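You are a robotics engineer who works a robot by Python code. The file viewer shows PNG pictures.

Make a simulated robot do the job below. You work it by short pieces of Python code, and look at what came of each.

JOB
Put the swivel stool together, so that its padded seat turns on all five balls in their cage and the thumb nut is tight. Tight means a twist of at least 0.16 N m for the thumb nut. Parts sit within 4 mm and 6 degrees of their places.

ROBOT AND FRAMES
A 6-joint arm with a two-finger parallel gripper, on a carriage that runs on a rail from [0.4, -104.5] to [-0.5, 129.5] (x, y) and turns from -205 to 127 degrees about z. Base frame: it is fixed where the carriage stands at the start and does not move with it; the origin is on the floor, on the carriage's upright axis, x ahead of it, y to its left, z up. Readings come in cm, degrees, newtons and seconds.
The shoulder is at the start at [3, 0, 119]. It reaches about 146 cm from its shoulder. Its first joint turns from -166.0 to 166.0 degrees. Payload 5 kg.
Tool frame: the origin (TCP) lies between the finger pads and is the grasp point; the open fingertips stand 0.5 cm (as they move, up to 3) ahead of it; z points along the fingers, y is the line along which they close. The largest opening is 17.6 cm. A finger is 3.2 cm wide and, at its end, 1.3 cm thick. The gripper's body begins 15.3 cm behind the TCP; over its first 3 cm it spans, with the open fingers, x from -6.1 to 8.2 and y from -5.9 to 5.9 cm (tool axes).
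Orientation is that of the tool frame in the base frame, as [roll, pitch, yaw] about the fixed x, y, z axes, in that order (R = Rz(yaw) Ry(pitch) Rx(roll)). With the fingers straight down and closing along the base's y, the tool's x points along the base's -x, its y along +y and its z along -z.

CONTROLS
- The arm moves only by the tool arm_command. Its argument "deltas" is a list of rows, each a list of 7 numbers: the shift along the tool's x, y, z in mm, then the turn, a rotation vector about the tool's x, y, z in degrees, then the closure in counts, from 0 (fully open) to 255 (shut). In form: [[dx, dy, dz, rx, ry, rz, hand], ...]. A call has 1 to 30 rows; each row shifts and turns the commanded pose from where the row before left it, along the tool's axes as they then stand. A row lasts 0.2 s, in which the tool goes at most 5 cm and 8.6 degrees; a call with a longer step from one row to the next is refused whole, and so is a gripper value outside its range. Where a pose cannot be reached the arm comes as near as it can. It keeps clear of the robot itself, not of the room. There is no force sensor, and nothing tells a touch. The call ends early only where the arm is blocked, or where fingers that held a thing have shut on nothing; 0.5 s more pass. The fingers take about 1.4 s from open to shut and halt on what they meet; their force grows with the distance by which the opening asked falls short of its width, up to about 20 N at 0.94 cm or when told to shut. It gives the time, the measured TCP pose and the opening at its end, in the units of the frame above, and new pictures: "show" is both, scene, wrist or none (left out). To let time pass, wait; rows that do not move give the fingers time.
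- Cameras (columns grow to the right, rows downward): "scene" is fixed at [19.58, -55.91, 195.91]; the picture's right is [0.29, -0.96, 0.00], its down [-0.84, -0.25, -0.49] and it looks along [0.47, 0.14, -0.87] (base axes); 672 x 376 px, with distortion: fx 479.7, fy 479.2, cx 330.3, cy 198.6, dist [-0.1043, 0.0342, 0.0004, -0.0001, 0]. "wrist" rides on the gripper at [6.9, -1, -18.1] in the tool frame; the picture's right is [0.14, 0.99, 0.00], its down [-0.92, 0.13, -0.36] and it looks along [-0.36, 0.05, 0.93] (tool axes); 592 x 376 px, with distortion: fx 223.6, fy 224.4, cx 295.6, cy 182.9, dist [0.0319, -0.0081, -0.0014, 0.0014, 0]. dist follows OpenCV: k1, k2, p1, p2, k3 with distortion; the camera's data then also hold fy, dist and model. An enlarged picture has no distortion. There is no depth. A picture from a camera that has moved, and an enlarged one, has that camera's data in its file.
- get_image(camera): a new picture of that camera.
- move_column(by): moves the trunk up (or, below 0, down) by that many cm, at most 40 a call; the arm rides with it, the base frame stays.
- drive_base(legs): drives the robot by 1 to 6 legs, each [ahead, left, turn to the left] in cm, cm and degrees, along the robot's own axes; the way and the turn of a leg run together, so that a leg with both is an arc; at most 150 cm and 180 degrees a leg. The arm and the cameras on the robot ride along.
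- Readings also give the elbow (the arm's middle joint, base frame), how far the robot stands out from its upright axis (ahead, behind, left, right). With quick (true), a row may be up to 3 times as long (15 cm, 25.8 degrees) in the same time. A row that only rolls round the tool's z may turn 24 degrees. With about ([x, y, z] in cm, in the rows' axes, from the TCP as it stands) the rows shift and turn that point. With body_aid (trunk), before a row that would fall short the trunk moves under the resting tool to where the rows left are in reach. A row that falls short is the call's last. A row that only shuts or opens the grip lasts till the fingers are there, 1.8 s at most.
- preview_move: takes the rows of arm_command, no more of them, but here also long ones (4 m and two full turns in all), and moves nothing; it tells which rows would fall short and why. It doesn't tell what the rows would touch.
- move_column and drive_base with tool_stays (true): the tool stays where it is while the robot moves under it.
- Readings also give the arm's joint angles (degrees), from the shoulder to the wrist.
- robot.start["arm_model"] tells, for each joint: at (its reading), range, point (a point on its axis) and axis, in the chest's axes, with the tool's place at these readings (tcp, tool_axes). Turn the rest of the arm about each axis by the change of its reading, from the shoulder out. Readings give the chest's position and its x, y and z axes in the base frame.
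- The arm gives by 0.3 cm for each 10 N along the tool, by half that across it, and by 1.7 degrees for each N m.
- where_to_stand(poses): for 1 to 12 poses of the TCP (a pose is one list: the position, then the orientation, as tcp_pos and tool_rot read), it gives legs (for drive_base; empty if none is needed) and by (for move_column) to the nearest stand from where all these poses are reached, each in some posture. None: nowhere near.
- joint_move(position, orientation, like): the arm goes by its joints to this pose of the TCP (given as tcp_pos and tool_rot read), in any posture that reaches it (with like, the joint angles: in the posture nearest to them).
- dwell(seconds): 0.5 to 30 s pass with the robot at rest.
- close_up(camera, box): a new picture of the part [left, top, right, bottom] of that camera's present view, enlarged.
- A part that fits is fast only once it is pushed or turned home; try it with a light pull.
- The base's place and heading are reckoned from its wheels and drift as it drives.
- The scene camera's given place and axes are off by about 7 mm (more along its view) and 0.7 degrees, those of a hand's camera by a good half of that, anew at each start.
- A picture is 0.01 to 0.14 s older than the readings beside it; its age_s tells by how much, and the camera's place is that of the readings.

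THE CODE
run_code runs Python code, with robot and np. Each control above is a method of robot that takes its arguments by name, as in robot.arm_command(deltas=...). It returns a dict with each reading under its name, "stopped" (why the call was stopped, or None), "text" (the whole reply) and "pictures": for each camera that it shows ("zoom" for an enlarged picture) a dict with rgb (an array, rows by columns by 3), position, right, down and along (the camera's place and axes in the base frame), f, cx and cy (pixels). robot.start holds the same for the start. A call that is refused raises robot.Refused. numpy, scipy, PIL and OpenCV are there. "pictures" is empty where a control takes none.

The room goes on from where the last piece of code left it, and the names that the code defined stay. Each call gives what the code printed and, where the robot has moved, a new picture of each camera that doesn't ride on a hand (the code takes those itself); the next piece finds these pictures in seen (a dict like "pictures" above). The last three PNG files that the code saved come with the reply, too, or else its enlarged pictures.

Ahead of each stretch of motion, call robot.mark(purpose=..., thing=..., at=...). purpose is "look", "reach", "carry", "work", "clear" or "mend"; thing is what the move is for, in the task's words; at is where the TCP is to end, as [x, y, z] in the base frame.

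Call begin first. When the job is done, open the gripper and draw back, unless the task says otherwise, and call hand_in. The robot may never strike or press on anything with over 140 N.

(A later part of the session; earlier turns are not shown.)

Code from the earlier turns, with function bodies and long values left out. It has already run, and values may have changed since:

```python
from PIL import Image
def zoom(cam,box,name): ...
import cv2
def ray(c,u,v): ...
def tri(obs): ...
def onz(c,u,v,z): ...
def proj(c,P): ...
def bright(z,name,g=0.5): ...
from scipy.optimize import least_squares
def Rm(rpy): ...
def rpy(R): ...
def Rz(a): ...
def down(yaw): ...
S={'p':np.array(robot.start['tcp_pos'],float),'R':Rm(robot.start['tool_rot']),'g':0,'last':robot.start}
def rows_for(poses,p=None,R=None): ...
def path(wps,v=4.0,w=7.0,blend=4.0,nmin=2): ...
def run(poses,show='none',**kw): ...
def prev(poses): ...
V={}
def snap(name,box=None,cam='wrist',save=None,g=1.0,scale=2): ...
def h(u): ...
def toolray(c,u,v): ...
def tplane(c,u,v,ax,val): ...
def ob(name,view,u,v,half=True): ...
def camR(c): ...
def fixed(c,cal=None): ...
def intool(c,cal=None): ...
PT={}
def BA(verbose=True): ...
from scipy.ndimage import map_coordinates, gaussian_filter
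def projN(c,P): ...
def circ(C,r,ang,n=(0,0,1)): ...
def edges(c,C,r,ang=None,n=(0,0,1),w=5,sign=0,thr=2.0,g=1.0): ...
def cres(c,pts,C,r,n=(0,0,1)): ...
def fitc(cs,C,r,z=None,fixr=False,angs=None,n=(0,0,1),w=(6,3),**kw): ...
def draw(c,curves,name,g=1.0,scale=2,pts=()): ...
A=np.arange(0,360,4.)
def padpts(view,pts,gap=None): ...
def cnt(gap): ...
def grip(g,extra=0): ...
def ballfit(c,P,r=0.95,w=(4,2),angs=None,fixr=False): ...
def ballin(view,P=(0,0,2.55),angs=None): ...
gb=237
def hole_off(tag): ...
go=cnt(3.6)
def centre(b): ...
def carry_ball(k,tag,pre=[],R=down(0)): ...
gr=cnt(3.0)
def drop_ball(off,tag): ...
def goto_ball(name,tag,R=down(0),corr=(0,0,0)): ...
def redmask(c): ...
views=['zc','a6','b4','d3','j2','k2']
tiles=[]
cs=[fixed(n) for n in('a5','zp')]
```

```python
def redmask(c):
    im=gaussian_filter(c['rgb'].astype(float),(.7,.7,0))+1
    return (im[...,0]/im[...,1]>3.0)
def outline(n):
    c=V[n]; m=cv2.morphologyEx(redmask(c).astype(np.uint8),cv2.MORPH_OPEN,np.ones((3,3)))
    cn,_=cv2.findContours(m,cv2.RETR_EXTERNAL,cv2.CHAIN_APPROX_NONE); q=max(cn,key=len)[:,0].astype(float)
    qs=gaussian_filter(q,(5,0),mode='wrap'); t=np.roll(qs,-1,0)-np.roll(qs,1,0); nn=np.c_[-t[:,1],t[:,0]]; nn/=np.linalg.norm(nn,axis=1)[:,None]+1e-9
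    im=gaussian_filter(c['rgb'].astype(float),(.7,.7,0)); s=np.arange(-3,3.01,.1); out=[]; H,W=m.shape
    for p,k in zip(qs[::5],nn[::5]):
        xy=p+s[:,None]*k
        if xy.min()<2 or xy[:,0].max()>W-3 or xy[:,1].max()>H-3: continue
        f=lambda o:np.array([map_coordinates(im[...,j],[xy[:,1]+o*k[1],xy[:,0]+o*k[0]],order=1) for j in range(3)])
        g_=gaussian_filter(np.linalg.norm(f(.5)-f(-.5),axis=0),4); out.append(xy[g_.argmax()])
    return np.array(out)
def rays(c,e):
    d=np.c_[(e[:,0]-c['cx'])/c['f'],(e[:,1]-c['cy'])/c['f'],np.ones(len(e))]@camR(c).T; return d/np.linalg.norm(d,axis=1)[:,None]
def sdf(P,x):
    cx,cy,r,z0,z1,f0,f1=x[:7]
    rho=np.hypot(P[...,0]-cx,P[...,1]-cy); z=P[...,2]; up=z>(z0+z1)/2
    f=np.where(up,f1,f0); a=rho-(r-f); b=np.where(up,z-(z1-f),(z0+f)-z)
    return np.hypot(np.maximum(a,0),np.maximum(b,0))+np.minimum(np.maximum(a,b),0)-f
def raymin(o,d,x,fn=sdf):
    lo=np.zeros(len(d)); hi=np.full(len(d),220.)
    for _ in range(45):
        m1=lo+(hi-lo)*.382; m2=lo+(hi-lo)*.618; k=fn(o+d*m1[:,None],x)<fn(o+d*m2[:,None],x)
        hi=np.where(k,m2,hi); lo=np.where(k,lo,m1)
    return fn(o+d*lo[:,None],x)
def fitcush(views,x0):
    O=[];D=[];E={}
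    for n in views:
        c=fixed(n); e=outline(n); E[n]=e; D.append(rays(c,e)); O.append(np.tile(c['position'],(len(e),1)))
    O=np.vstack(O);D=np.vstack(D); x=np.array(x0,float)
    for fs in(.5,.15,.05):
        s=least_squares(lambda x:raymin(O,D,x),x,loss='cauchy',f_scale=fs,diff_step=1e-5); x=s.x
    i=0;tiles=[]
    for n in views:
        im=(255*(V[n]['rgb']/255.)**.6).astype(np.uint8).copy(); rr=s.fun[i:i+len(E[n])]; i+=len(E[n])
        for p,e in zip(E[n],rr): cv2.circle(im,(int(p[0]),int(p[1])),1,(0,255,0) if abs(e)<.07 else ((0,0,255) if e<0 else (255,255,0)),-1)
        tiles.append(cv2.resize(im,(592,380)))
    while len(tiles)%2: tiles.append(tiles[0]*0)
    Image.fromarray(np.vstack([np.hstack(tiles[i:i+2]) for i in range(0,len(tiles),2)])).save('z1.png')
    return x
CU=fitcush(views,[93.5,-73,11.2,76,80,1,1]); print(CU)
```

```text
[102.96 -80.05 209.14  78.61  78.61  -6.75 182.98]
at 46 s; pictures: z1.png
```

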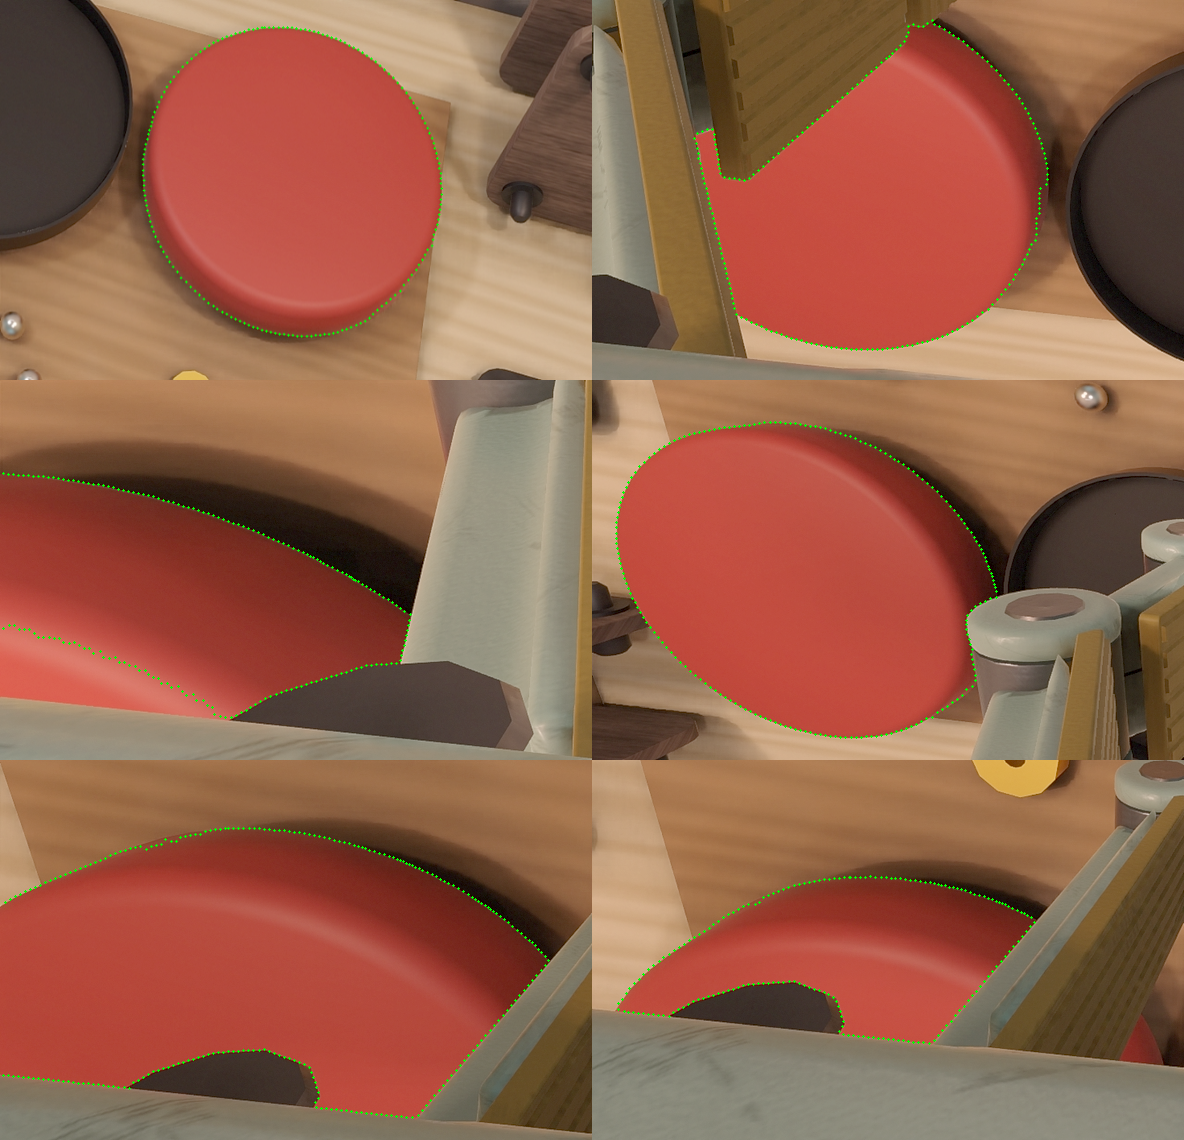

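```python
KEEP={'zc':lambda u,v:u>0,
'a6':lambda u,v:((u>345)&(v<175))|((v>255)&(u>150)),
'b4':lambda u,v:(v<100+u*.36)&(u<405),
'd3':lambda u,v:~((u>365)&(v>205)&(v<310)),
'j2':lambda u,v:(v<195)&(u>3),
'k2':lambda u,v:((v<150)&(u<435))|((u<100)&(v<245))|((u<180)&(v<200))}
def fitcush(views,x0):
    O=[];D=[];E={}
    for n in views:
        c=fixed(n); e=outline(n); e=e[KEEP[n](e[:,0],e[:,1])]; E[n]=e; D.append(rays(c,e)); O.append(np.tile(c['position'],(len(e),1)))
    O=np.vstack(O);D=np.vstack(D); x=np.array(x0,float)
    for fs in(.3,.05):
        s=least_squares(lambda x:raymin(O,D,x),x,loss='soft_l1',f_scale=fs,diff_step=1e-5,bounds=([85,-80,9,74,78.5,0,0],[100,-65,13,78.4,84,2.2,2.2])); x=s.x
    i=0;tiles=[]
    for n in views:
        im=(255*(V[n]['rgb']/255.)**.6).astype(np.uint8).copy(); rr=s.fun[i:i+len(E[n])]; i+=len(E[n])
        for p,e in zip(E[n],rr): cv2.circle(im,(int(p[0]),int(p[1])),1,(0,255,0) if abs(e)<.05 else ((0,0,255) if e<0 else (255,255,0)),-1)
        tiles.append(cv2.resize(im,(592,380))); print(n,rr.mean().round(3),rr.std().round(3))
    while len(tiles)%2: tiles.append(tiles[0]*0)
    Image.fromarray(np.vstack([np.hstack(tiles[i:i+2]) for i in range(0,len(tiles),2)])).save('z1.png')
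    return x
CU=fitcush(views,[93.5,-73,11.2,76,80,1,1]); print(CU)
```

```text
zc 0.001 0.042
a6 0.006 0.048
b4 -0.01 0.007
d3 -0.0 0.046
j2 0.011 0.06
k2 -0.061 0.164
[ 92.65 -72.55  10.94  76.91  80.43   0.     0.55]
at 46 s; pictures: z1.png
```

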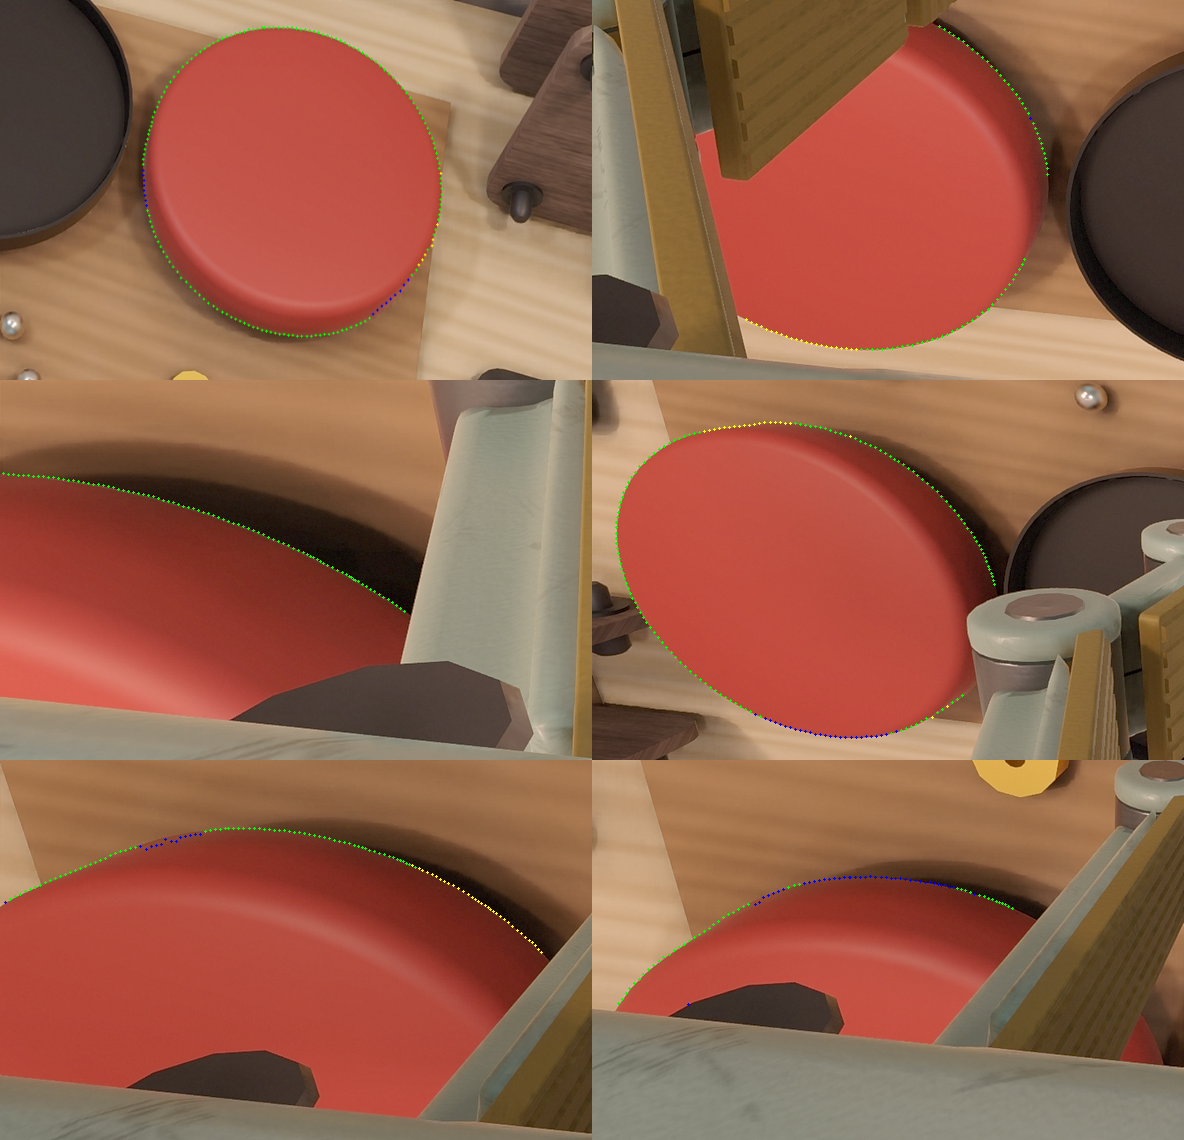

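```python
drop_ball([0.03,0.12,3.85],'k')
goto_ball('ballD','l',corr=(-.2,.18,-.05))
```

```text
t 47.9 tcp [89.9, -20.47, 100.4] rot [-179.9, 0.1, -180.0] gap 2.87 g 212 err [ 0.16 -0.1   0.17] [-0.1 -0.1 -0. ] q [13.3, 46.6, 0.0, 83.2, 0.0, 50.2, -13.3] stopped None
t 52.4 tcp [65.04, -61.7, 77.96] rot [-180.0, 0.1, -180.0] gap 3.58 g 203 err [-0.11 -0.1  -0.05] [-0.  -0.1  0. ] q [44.8, 59.3, 0.0, 87.7, 0.1, 33.0, -44.9] stopped None
(array([-0.24, -0.13,  2.49]), array([-0.24, -0.13,  2.47,  0.95]), 0.14, 86)
at 52 s; pictures: scene, z2.png, w.png, z1.png
```

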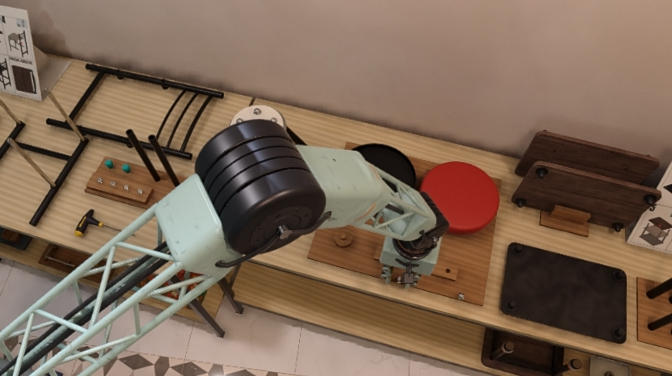

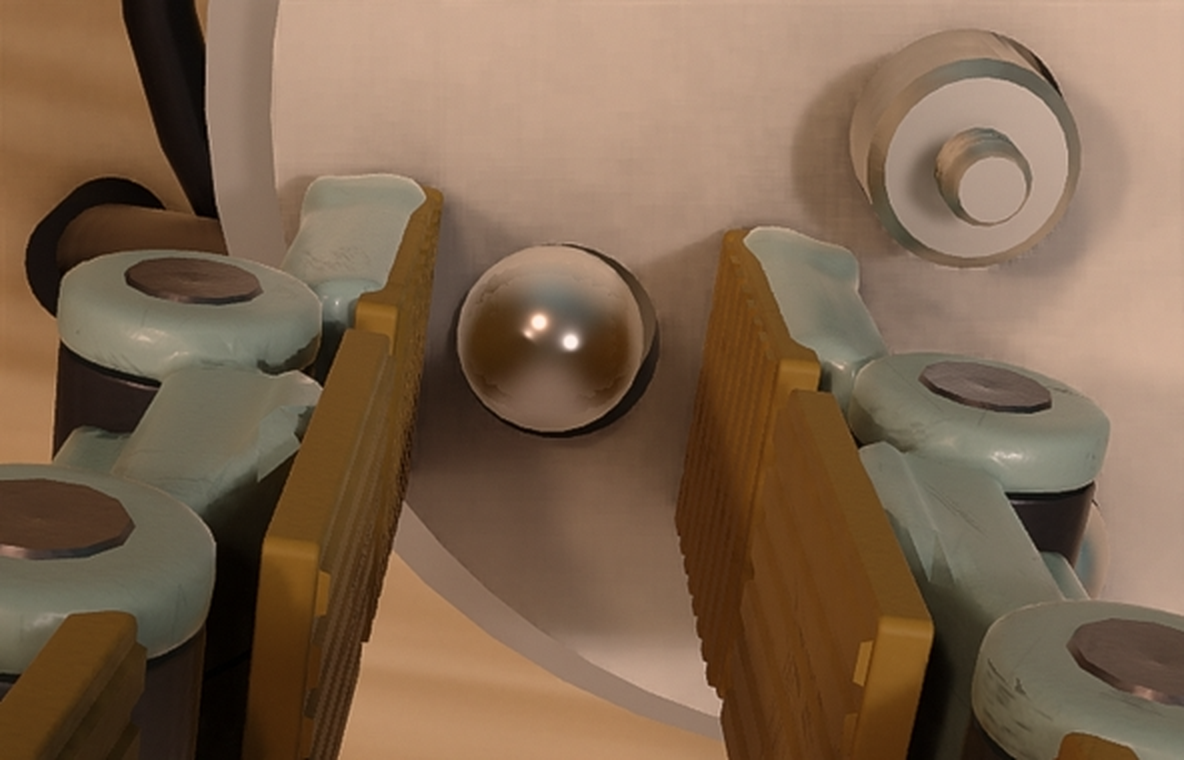

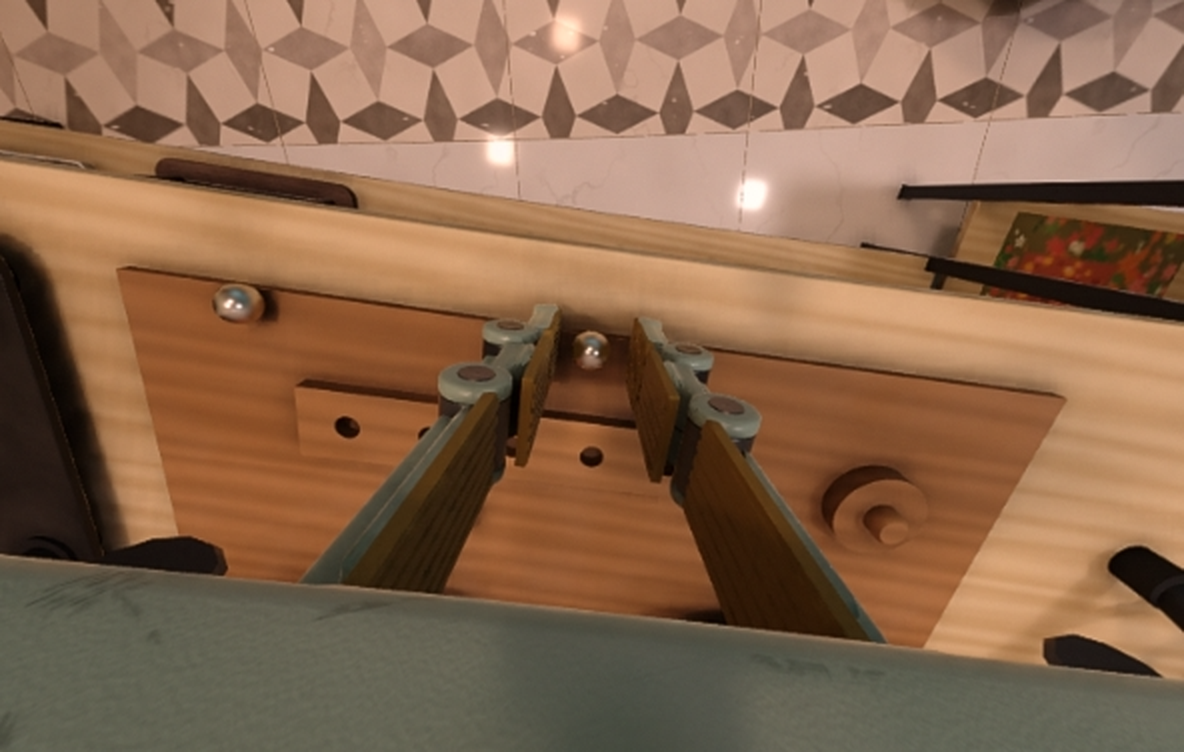

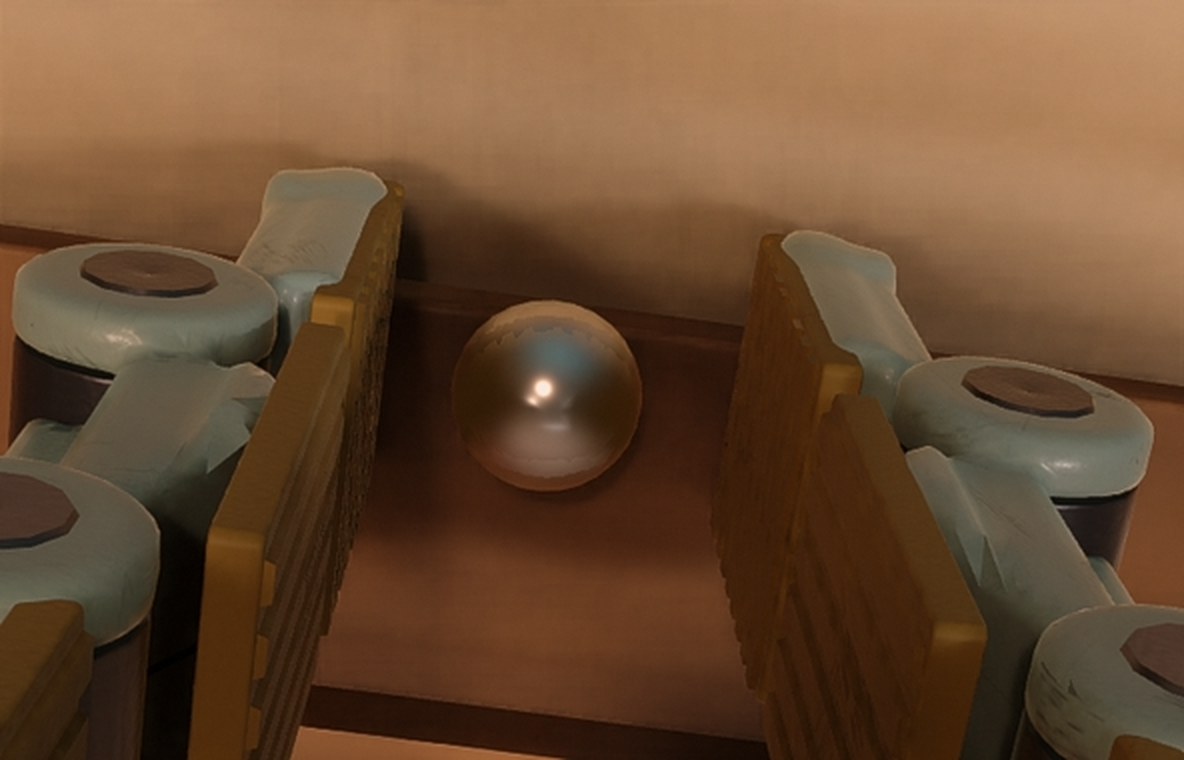

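```python
snap('l5',[70,120,170,185])
oD=carry_ball(4,'l',centre([-.2,-.12,2.5]))
```

```text
t 53.0 tcp [65.42, -61.71, 77.91] rot [-180.0, 0.1, -180.0] gap 1.88 g 237 err [ 0.07  0.01 -0.16] [-0.  -0.1  0. ] q [44.7, 59.3, 0.0, 87.5, 0.0, 33.2, -44.8] stopped None
(array([ 0.03, -0.  ,  2.61]), array([ 0.05, -0.  ,  2.57,  0.95]), 0.14, 82)
t 57.4 tcp [83.05, -15.68, 100.9] rot [179.9, 0.0, -180.0] gap 1.88 g 237 err [ 0.14 -0.22 -0.1 ] [0.1 0.  0. ] q [11.0, 40.8, 0.0, 95.6, 0.1, 43.7, -11.2] stopped None
(array([0.01, 0.01, 2.68]), array([0.05, 0.  , 2.57, 0.94]), 0.18, 79)
cage [-4.16 -1.39  3.91  6.8 ] 0.1 65 expected [-4.25 -1.45  3.81]
hole [0.12 0.01 3.91 1.04] 0.1 34
(array([0.08, 0.05, 0.1 ]), array([0.12, 0.01, 3.91]))
at 57 s; pictures: scene, z1.png, z2.png
```

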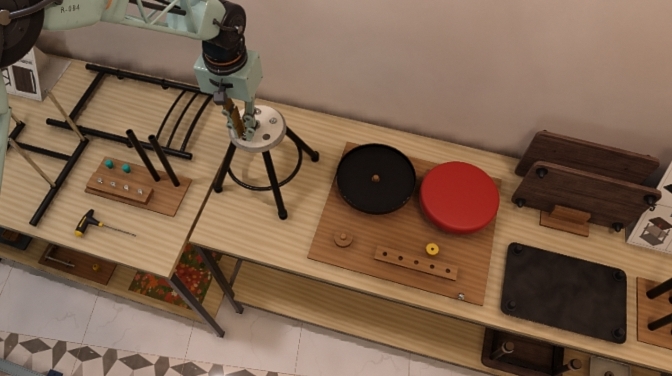

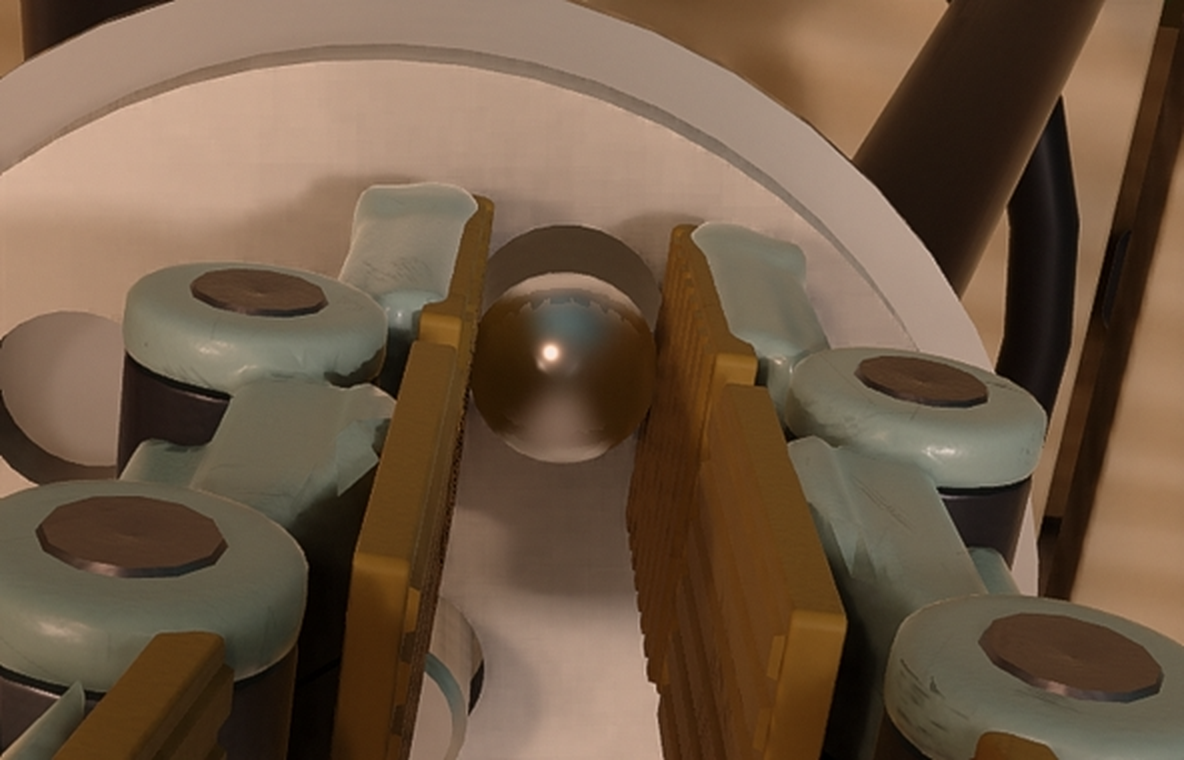

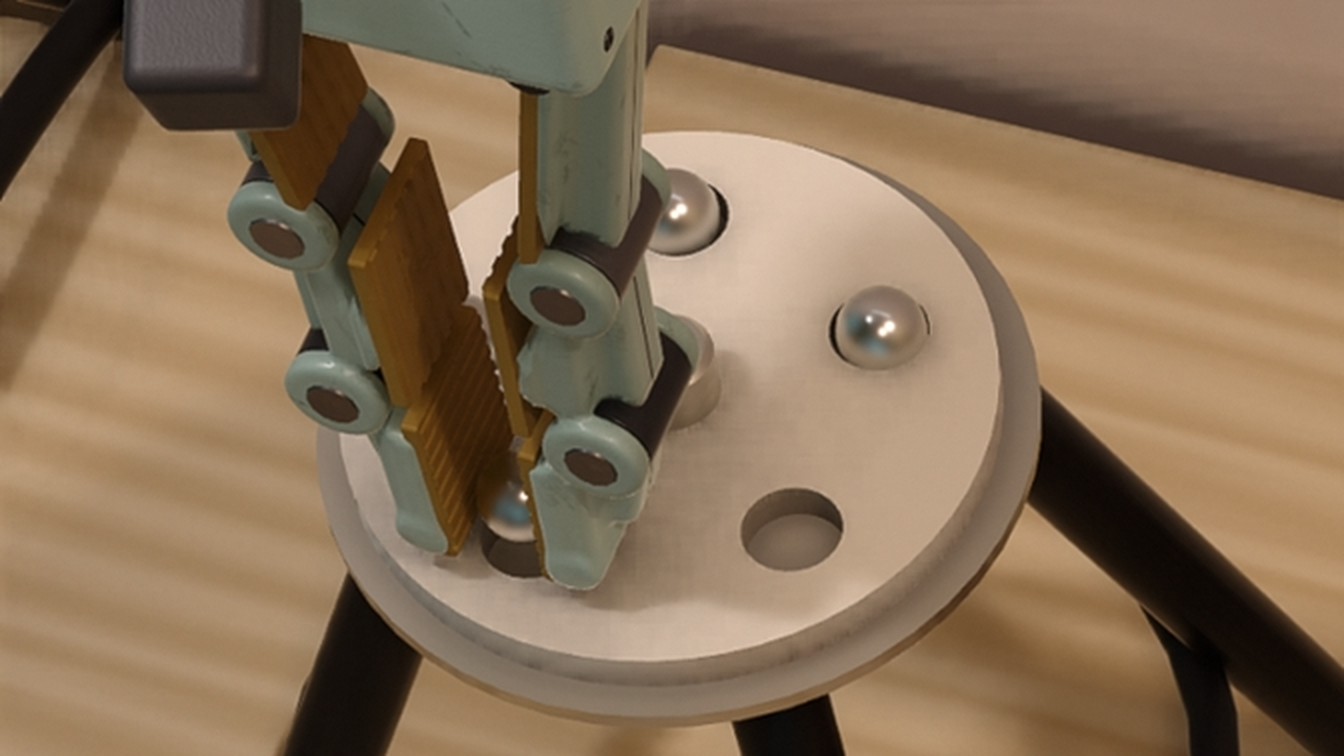

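```python
drop_ball([0.06,0.02,3.87],'l')
goto_ball('ballE','m',corr=(-.05,.08,0))
```

```text
t 58.5 tcp [82.87, -15.62, 100.44] rot [-180.0, 0.1, -180.0] gap 2.9 g 212 err [ 0.02 -0.18  0.23] [-0.  -0.1  0. ] q [11.0, 41.0, 0.0, 96.0, 0.0, 42.9, -11.0] stopped None
t 63.8 tcp [65.25, -78.35, 77.97] rot [-180.0, 0.2, -180.0] gap 3.57 g 203 err [-0.15 -0.05 -0.06] [-0.  -0.2  0. ] q [51.6, 68.1, 0.0, 63.5, 0.1, 48.4, -51.8] stopped None
(array([-0.09,  0.07,  2.43]), array([-0.12,  0.08,  2.51,  0.95]), 0.11, 83)
at 64 s; pictures: scene, z2.png, w.png, z1.png
```

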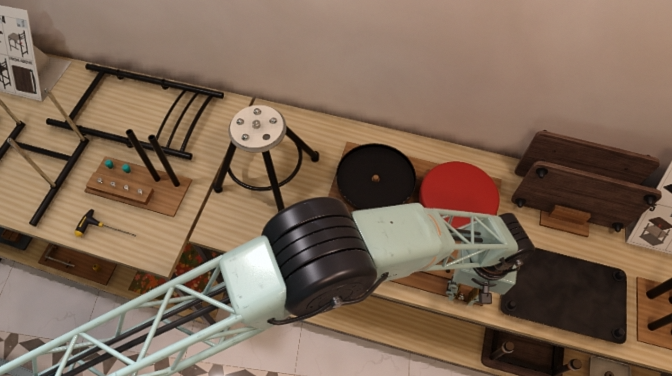

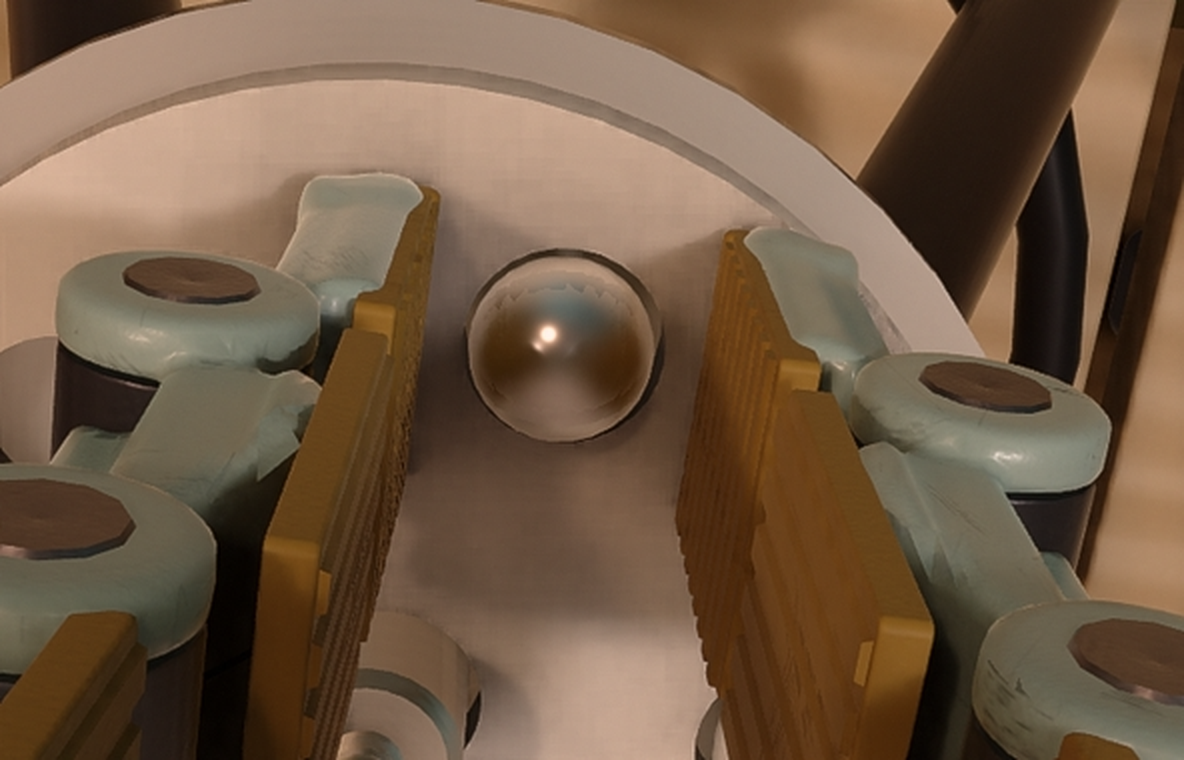

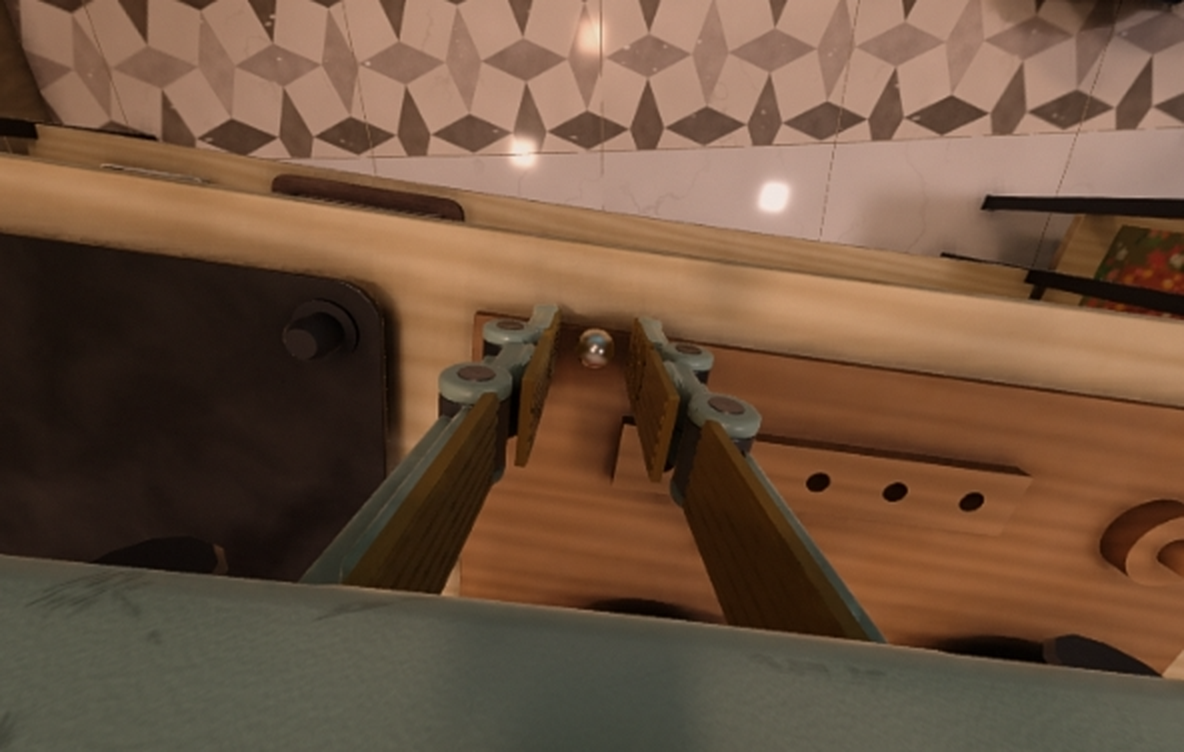

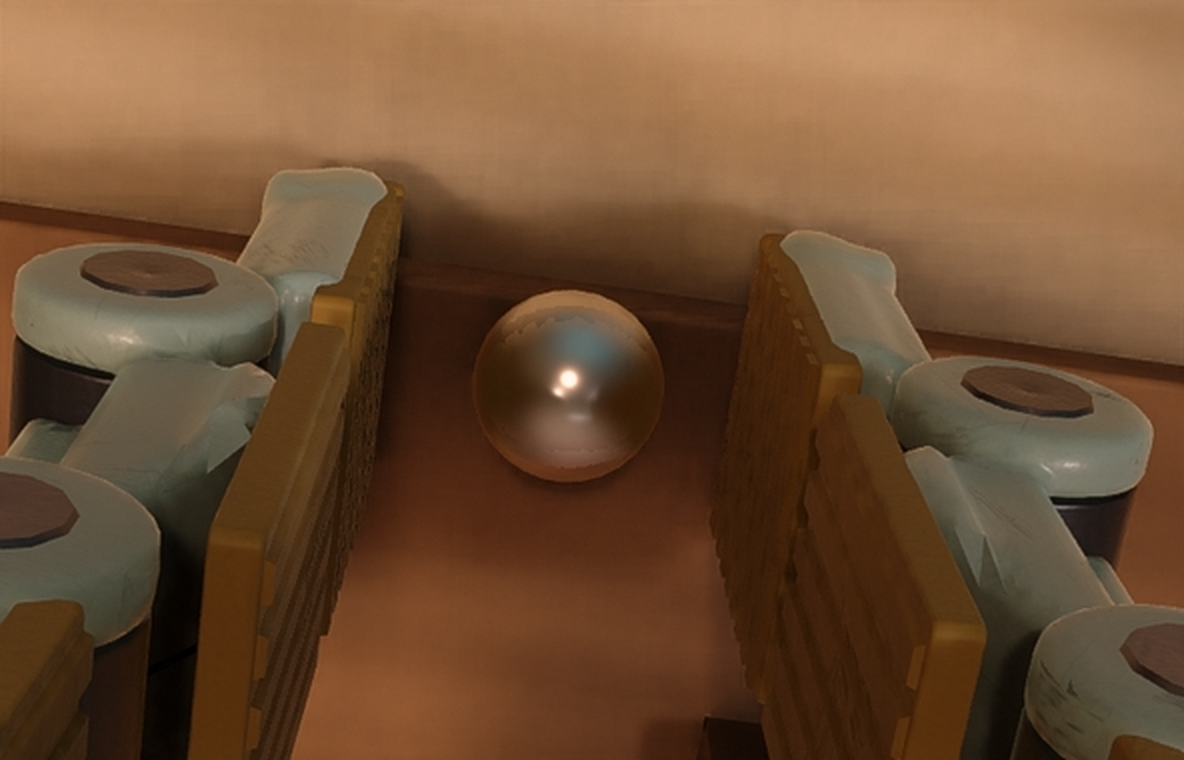

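```python
oE=carry_ball(3,'m',centre([-.08,.06,2.5]))
snap('m6',save='w.png')
```

```text
t 64.6 tcp [65.4, -78.43, 78.0] rot [-180.0, 0.2, -180.0] gap 1.9 g 237 err [-0.08 -0.19 -0.09] [-0.  -0.2  0. ] q [51.5, 68.1, 0.0, 63.5, 0.1, 48.4, -51.7] stopped None
(array([0.04, 0.  , 2.53]), array([0.03, 0.  , 2.56, 0.95]), 0.15, 80)
t 69.7 tcp [84.42, -20.56, 101.0] rot [-180.0, 0.2, -180.0] gap 1.9 g 237 err [-0.15 -0.06  0.  ] [-0.  -0.2  0. ] q [14.2, 42.5, 0.0, 91.7, 0.1, 45.8, -14.4] stopped None
(array([0.02, 0.01, 2.58]), array([0.03, 0.  , 2.56, 0.95]), 0.15, 77)
cage [-2.55  3.66  3.76  6.8 ] 0.13 62 expected [-2.59  3.59  3.81]
hole [0.07 0.04 3.76 1.04] 0.1 34
(array([ 0.04,  0.07, -0.05]), array([0.07, 0.04, 3.76]))
at 70 s; pictures: scene, z1.png, z2.png, w.png
```

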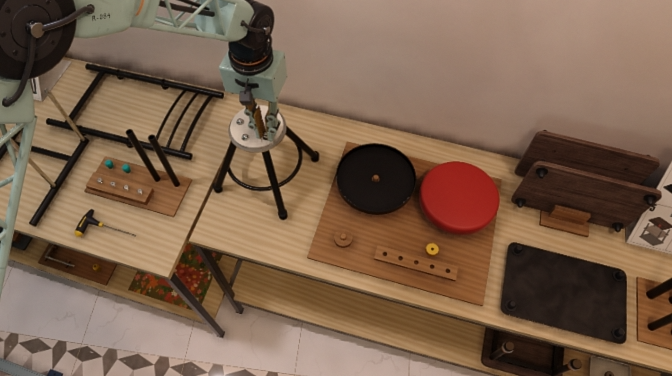

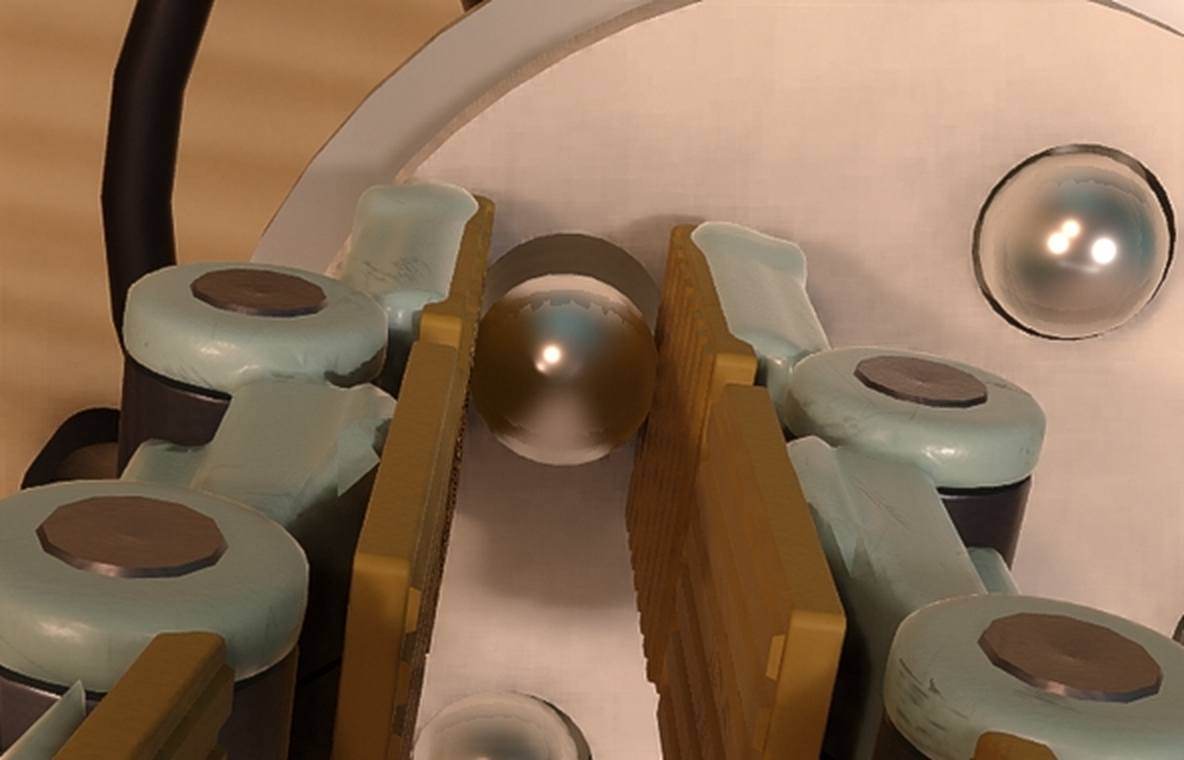

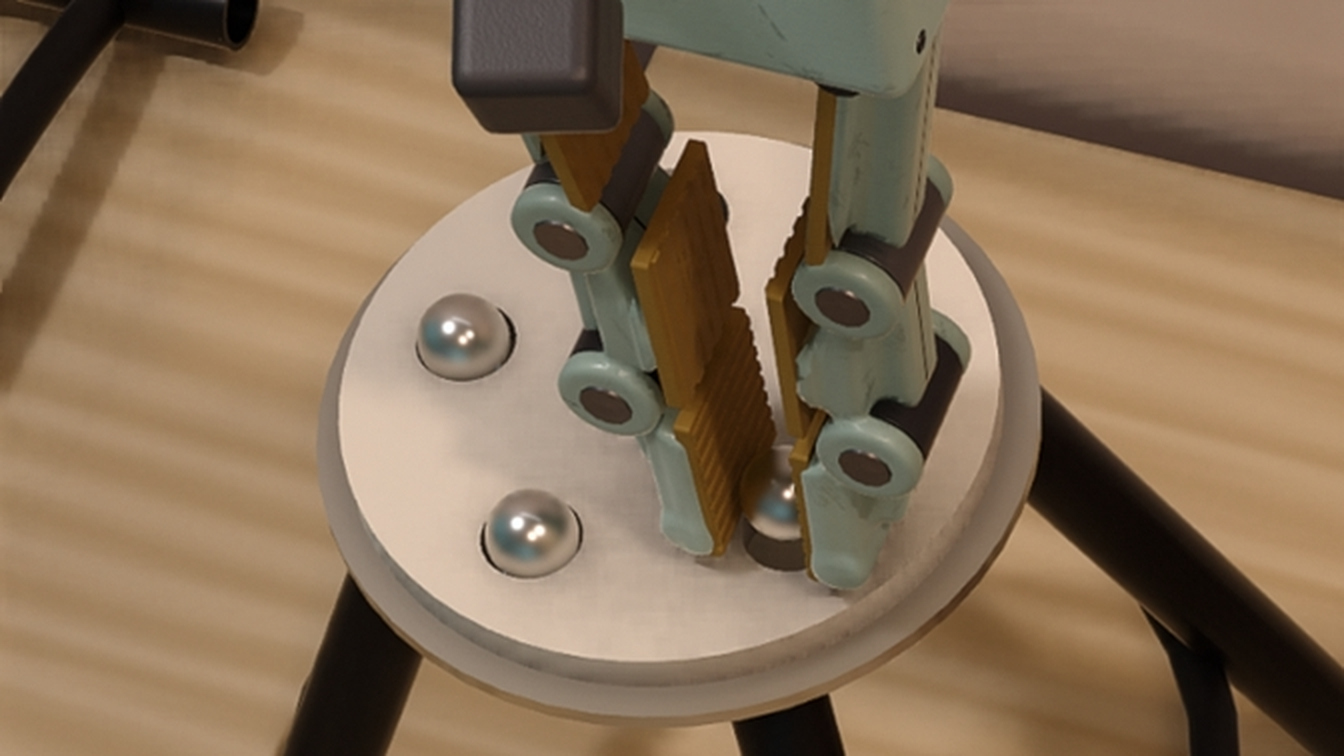

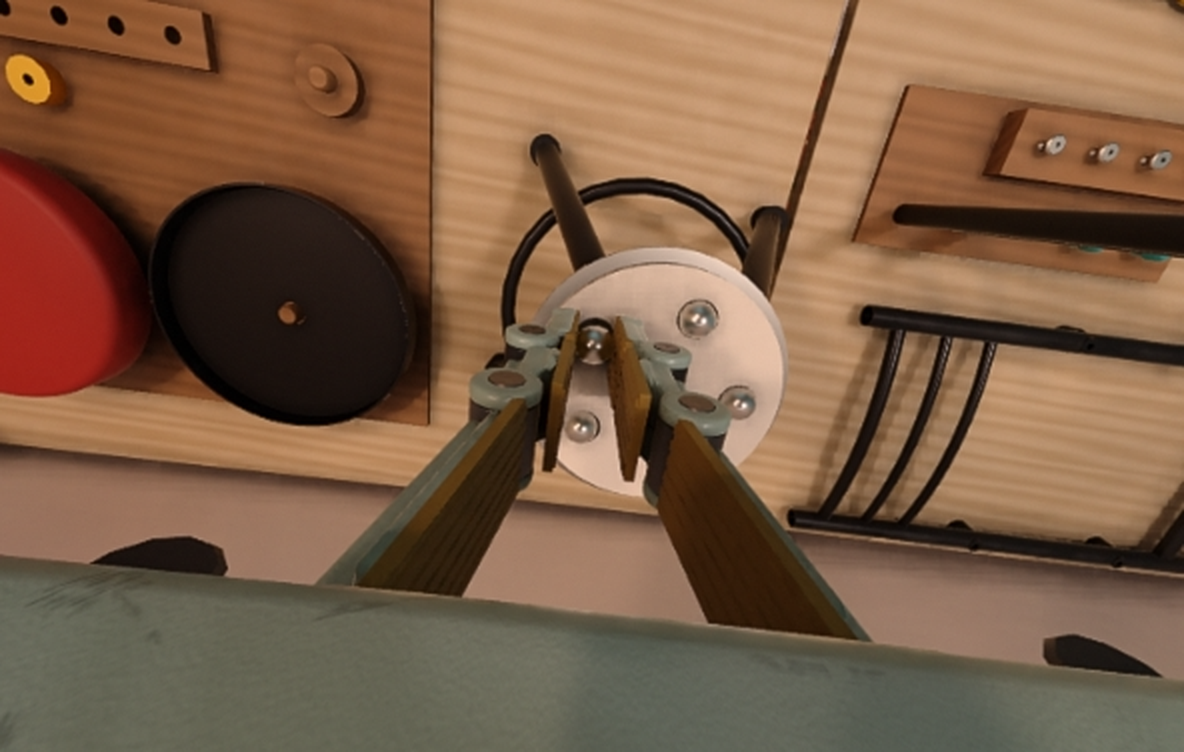

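```python
drop_ball([0.04,0.04,3.76],'m')
snap('n1',[62,85,222,220])
cs=[fixed(n) for n in('a5','zp','n1')]
an=[np.arange(-85,85,3)]*2+[np.arange(-140,25,3)]
x1=fitc(cs,[93.0,-48.6,78.1],11.6,angs=an,sign=1,w=(6,2));print('pan top outer',x1)
x2=fitc(cs,[93.0,-48.6,76.4],11.3,angs=an,sign=-1,w=(6,2),g=.5);print('pan floor',x2)
x1=x1[0];x2=x2[0]
draw(cs[2],[circ(x1[:3],x1[3],A),circ(x2[:3],x2[3],A),circ(x2[:3]-[0,0,.2],x1[3],A),circ(x2[:3],1.05,A[::3])],'z1.png',.5)
draw(cs[0],[circ(x1[:3],x1[3],A),circ(x2[:3],x2[3],A),circ(x2[:3]-[0,0,.2],x1[3],A),circ(x2[:3],1.05,A[::3])],'z3.png',.5)
```

```text
t 70.8 tcp [84.56, -20.55, 100.39] rot [-180.0, 0.1, -180.0] gap 2.92 g 212 err [ 0.03 -0.09  0.07] [-0.  -0.1  0. ] q [14.1, 42.8, 0.0, 91.9, 0.0, 45.2, -14.2] stopped None
pan top outer (array([ 92.75, -48.61,  78.5 ,  11.46]), 0.22, 143)
pan floor (array([ 92.69, -48.62,  77.08,  11.06]), 0.16, 131)
at 71 s; pictures: scene, z2.png, z1.png, z3.png
```

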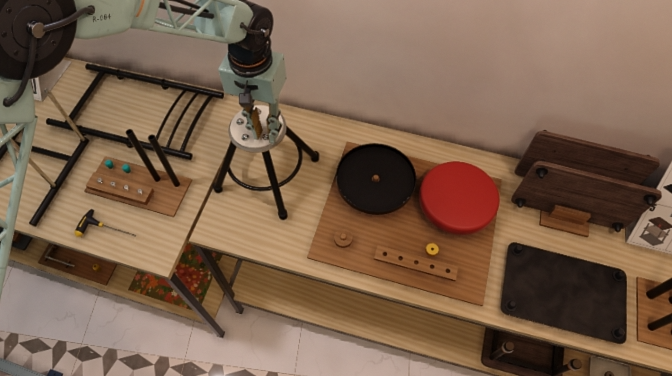

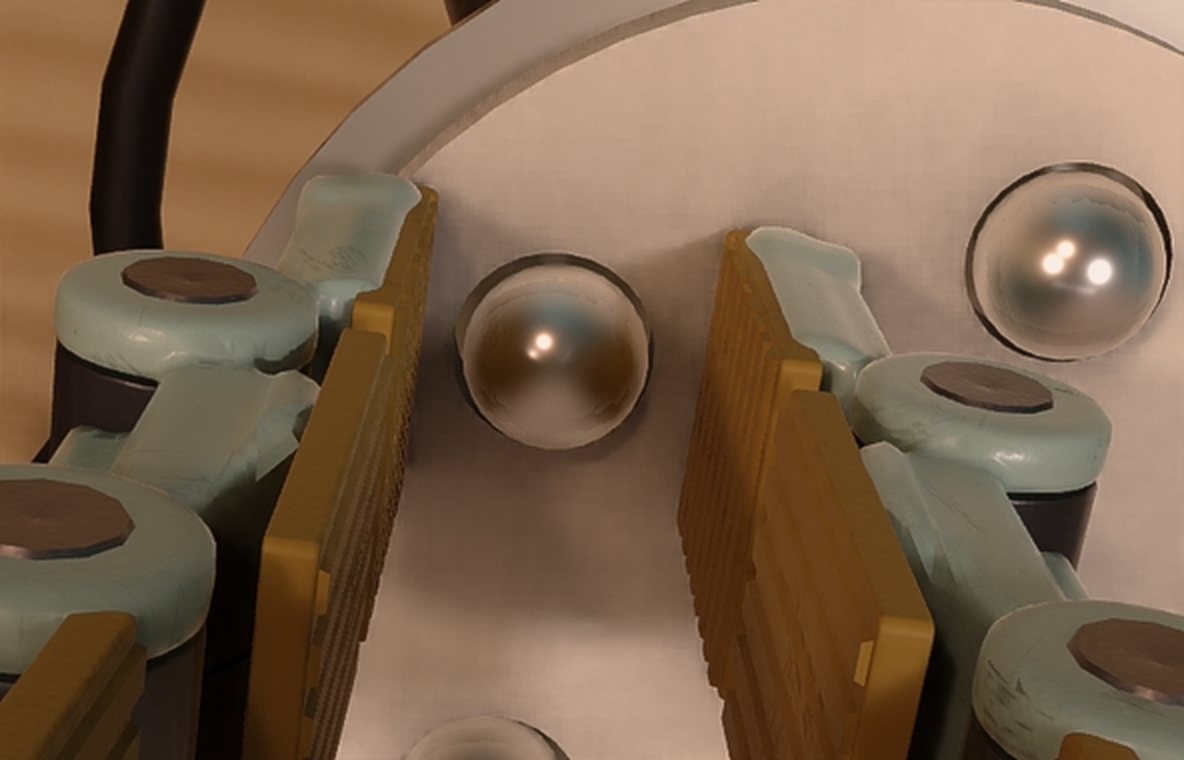

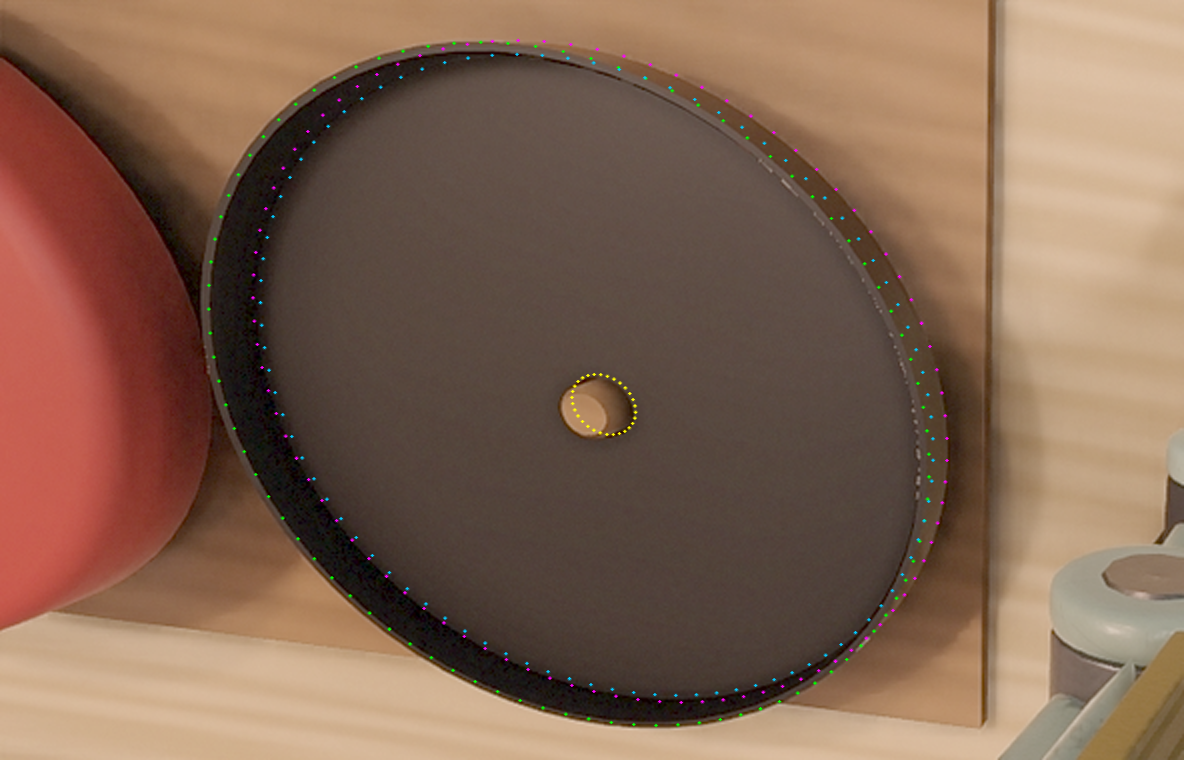

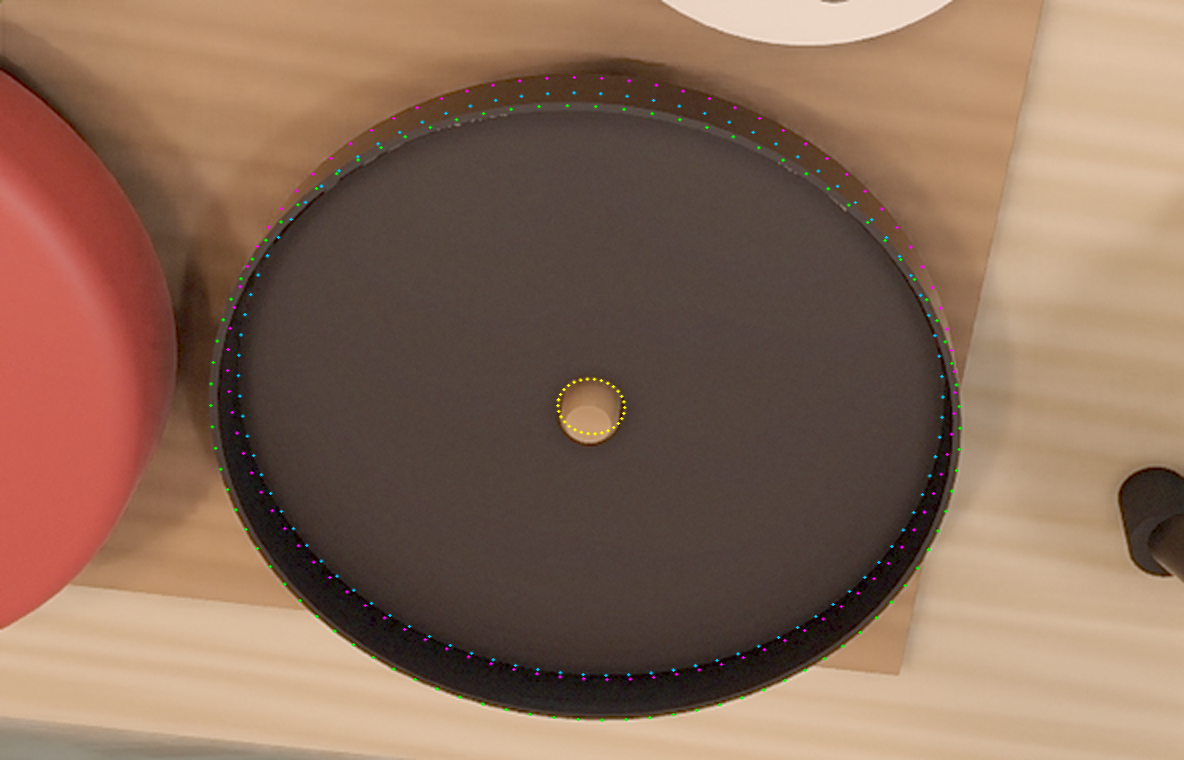

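```python
G=np.array([92.68,-37.25,80.5]); R=down(0)
robot.mark(purpose='reach',thing='seat pan',at=[92.68,-37.25,80.05])
p=S['p']
r=run(path([([p[0],p[1],105],R,gr),([G[0],G[1],104],R,gr),(G+[0,0,8],R,gr),(G,R,gr)],v=3.5,blend=5))
snap('o0',save='w.png'); snap('o1',[240,135,360,212],save='z1.png',g=.5); snap('o2',[20,20,330,280],save='z2.png',g=.5)
snap('o3',[130,125,230,190]); snap('os',[325,135,425,225],cam='scene'); snap('os2',[222,95,292,155],cam='scene')
```

```text
t 74.5 tcp [92.82, -37.4, 80.38] rot [-180.0, 0.1, -180.0] gap 2.96 g 212 err [ 0.14 -0.15 -0.12] [-0.  -0.1  0. ] q [22.6, 64.1, 0.0, 70.2, 0.0, 45.7, -22.8] stopped None
at 74 s; pictures: scene, w.png, z1.png, z2.png
```

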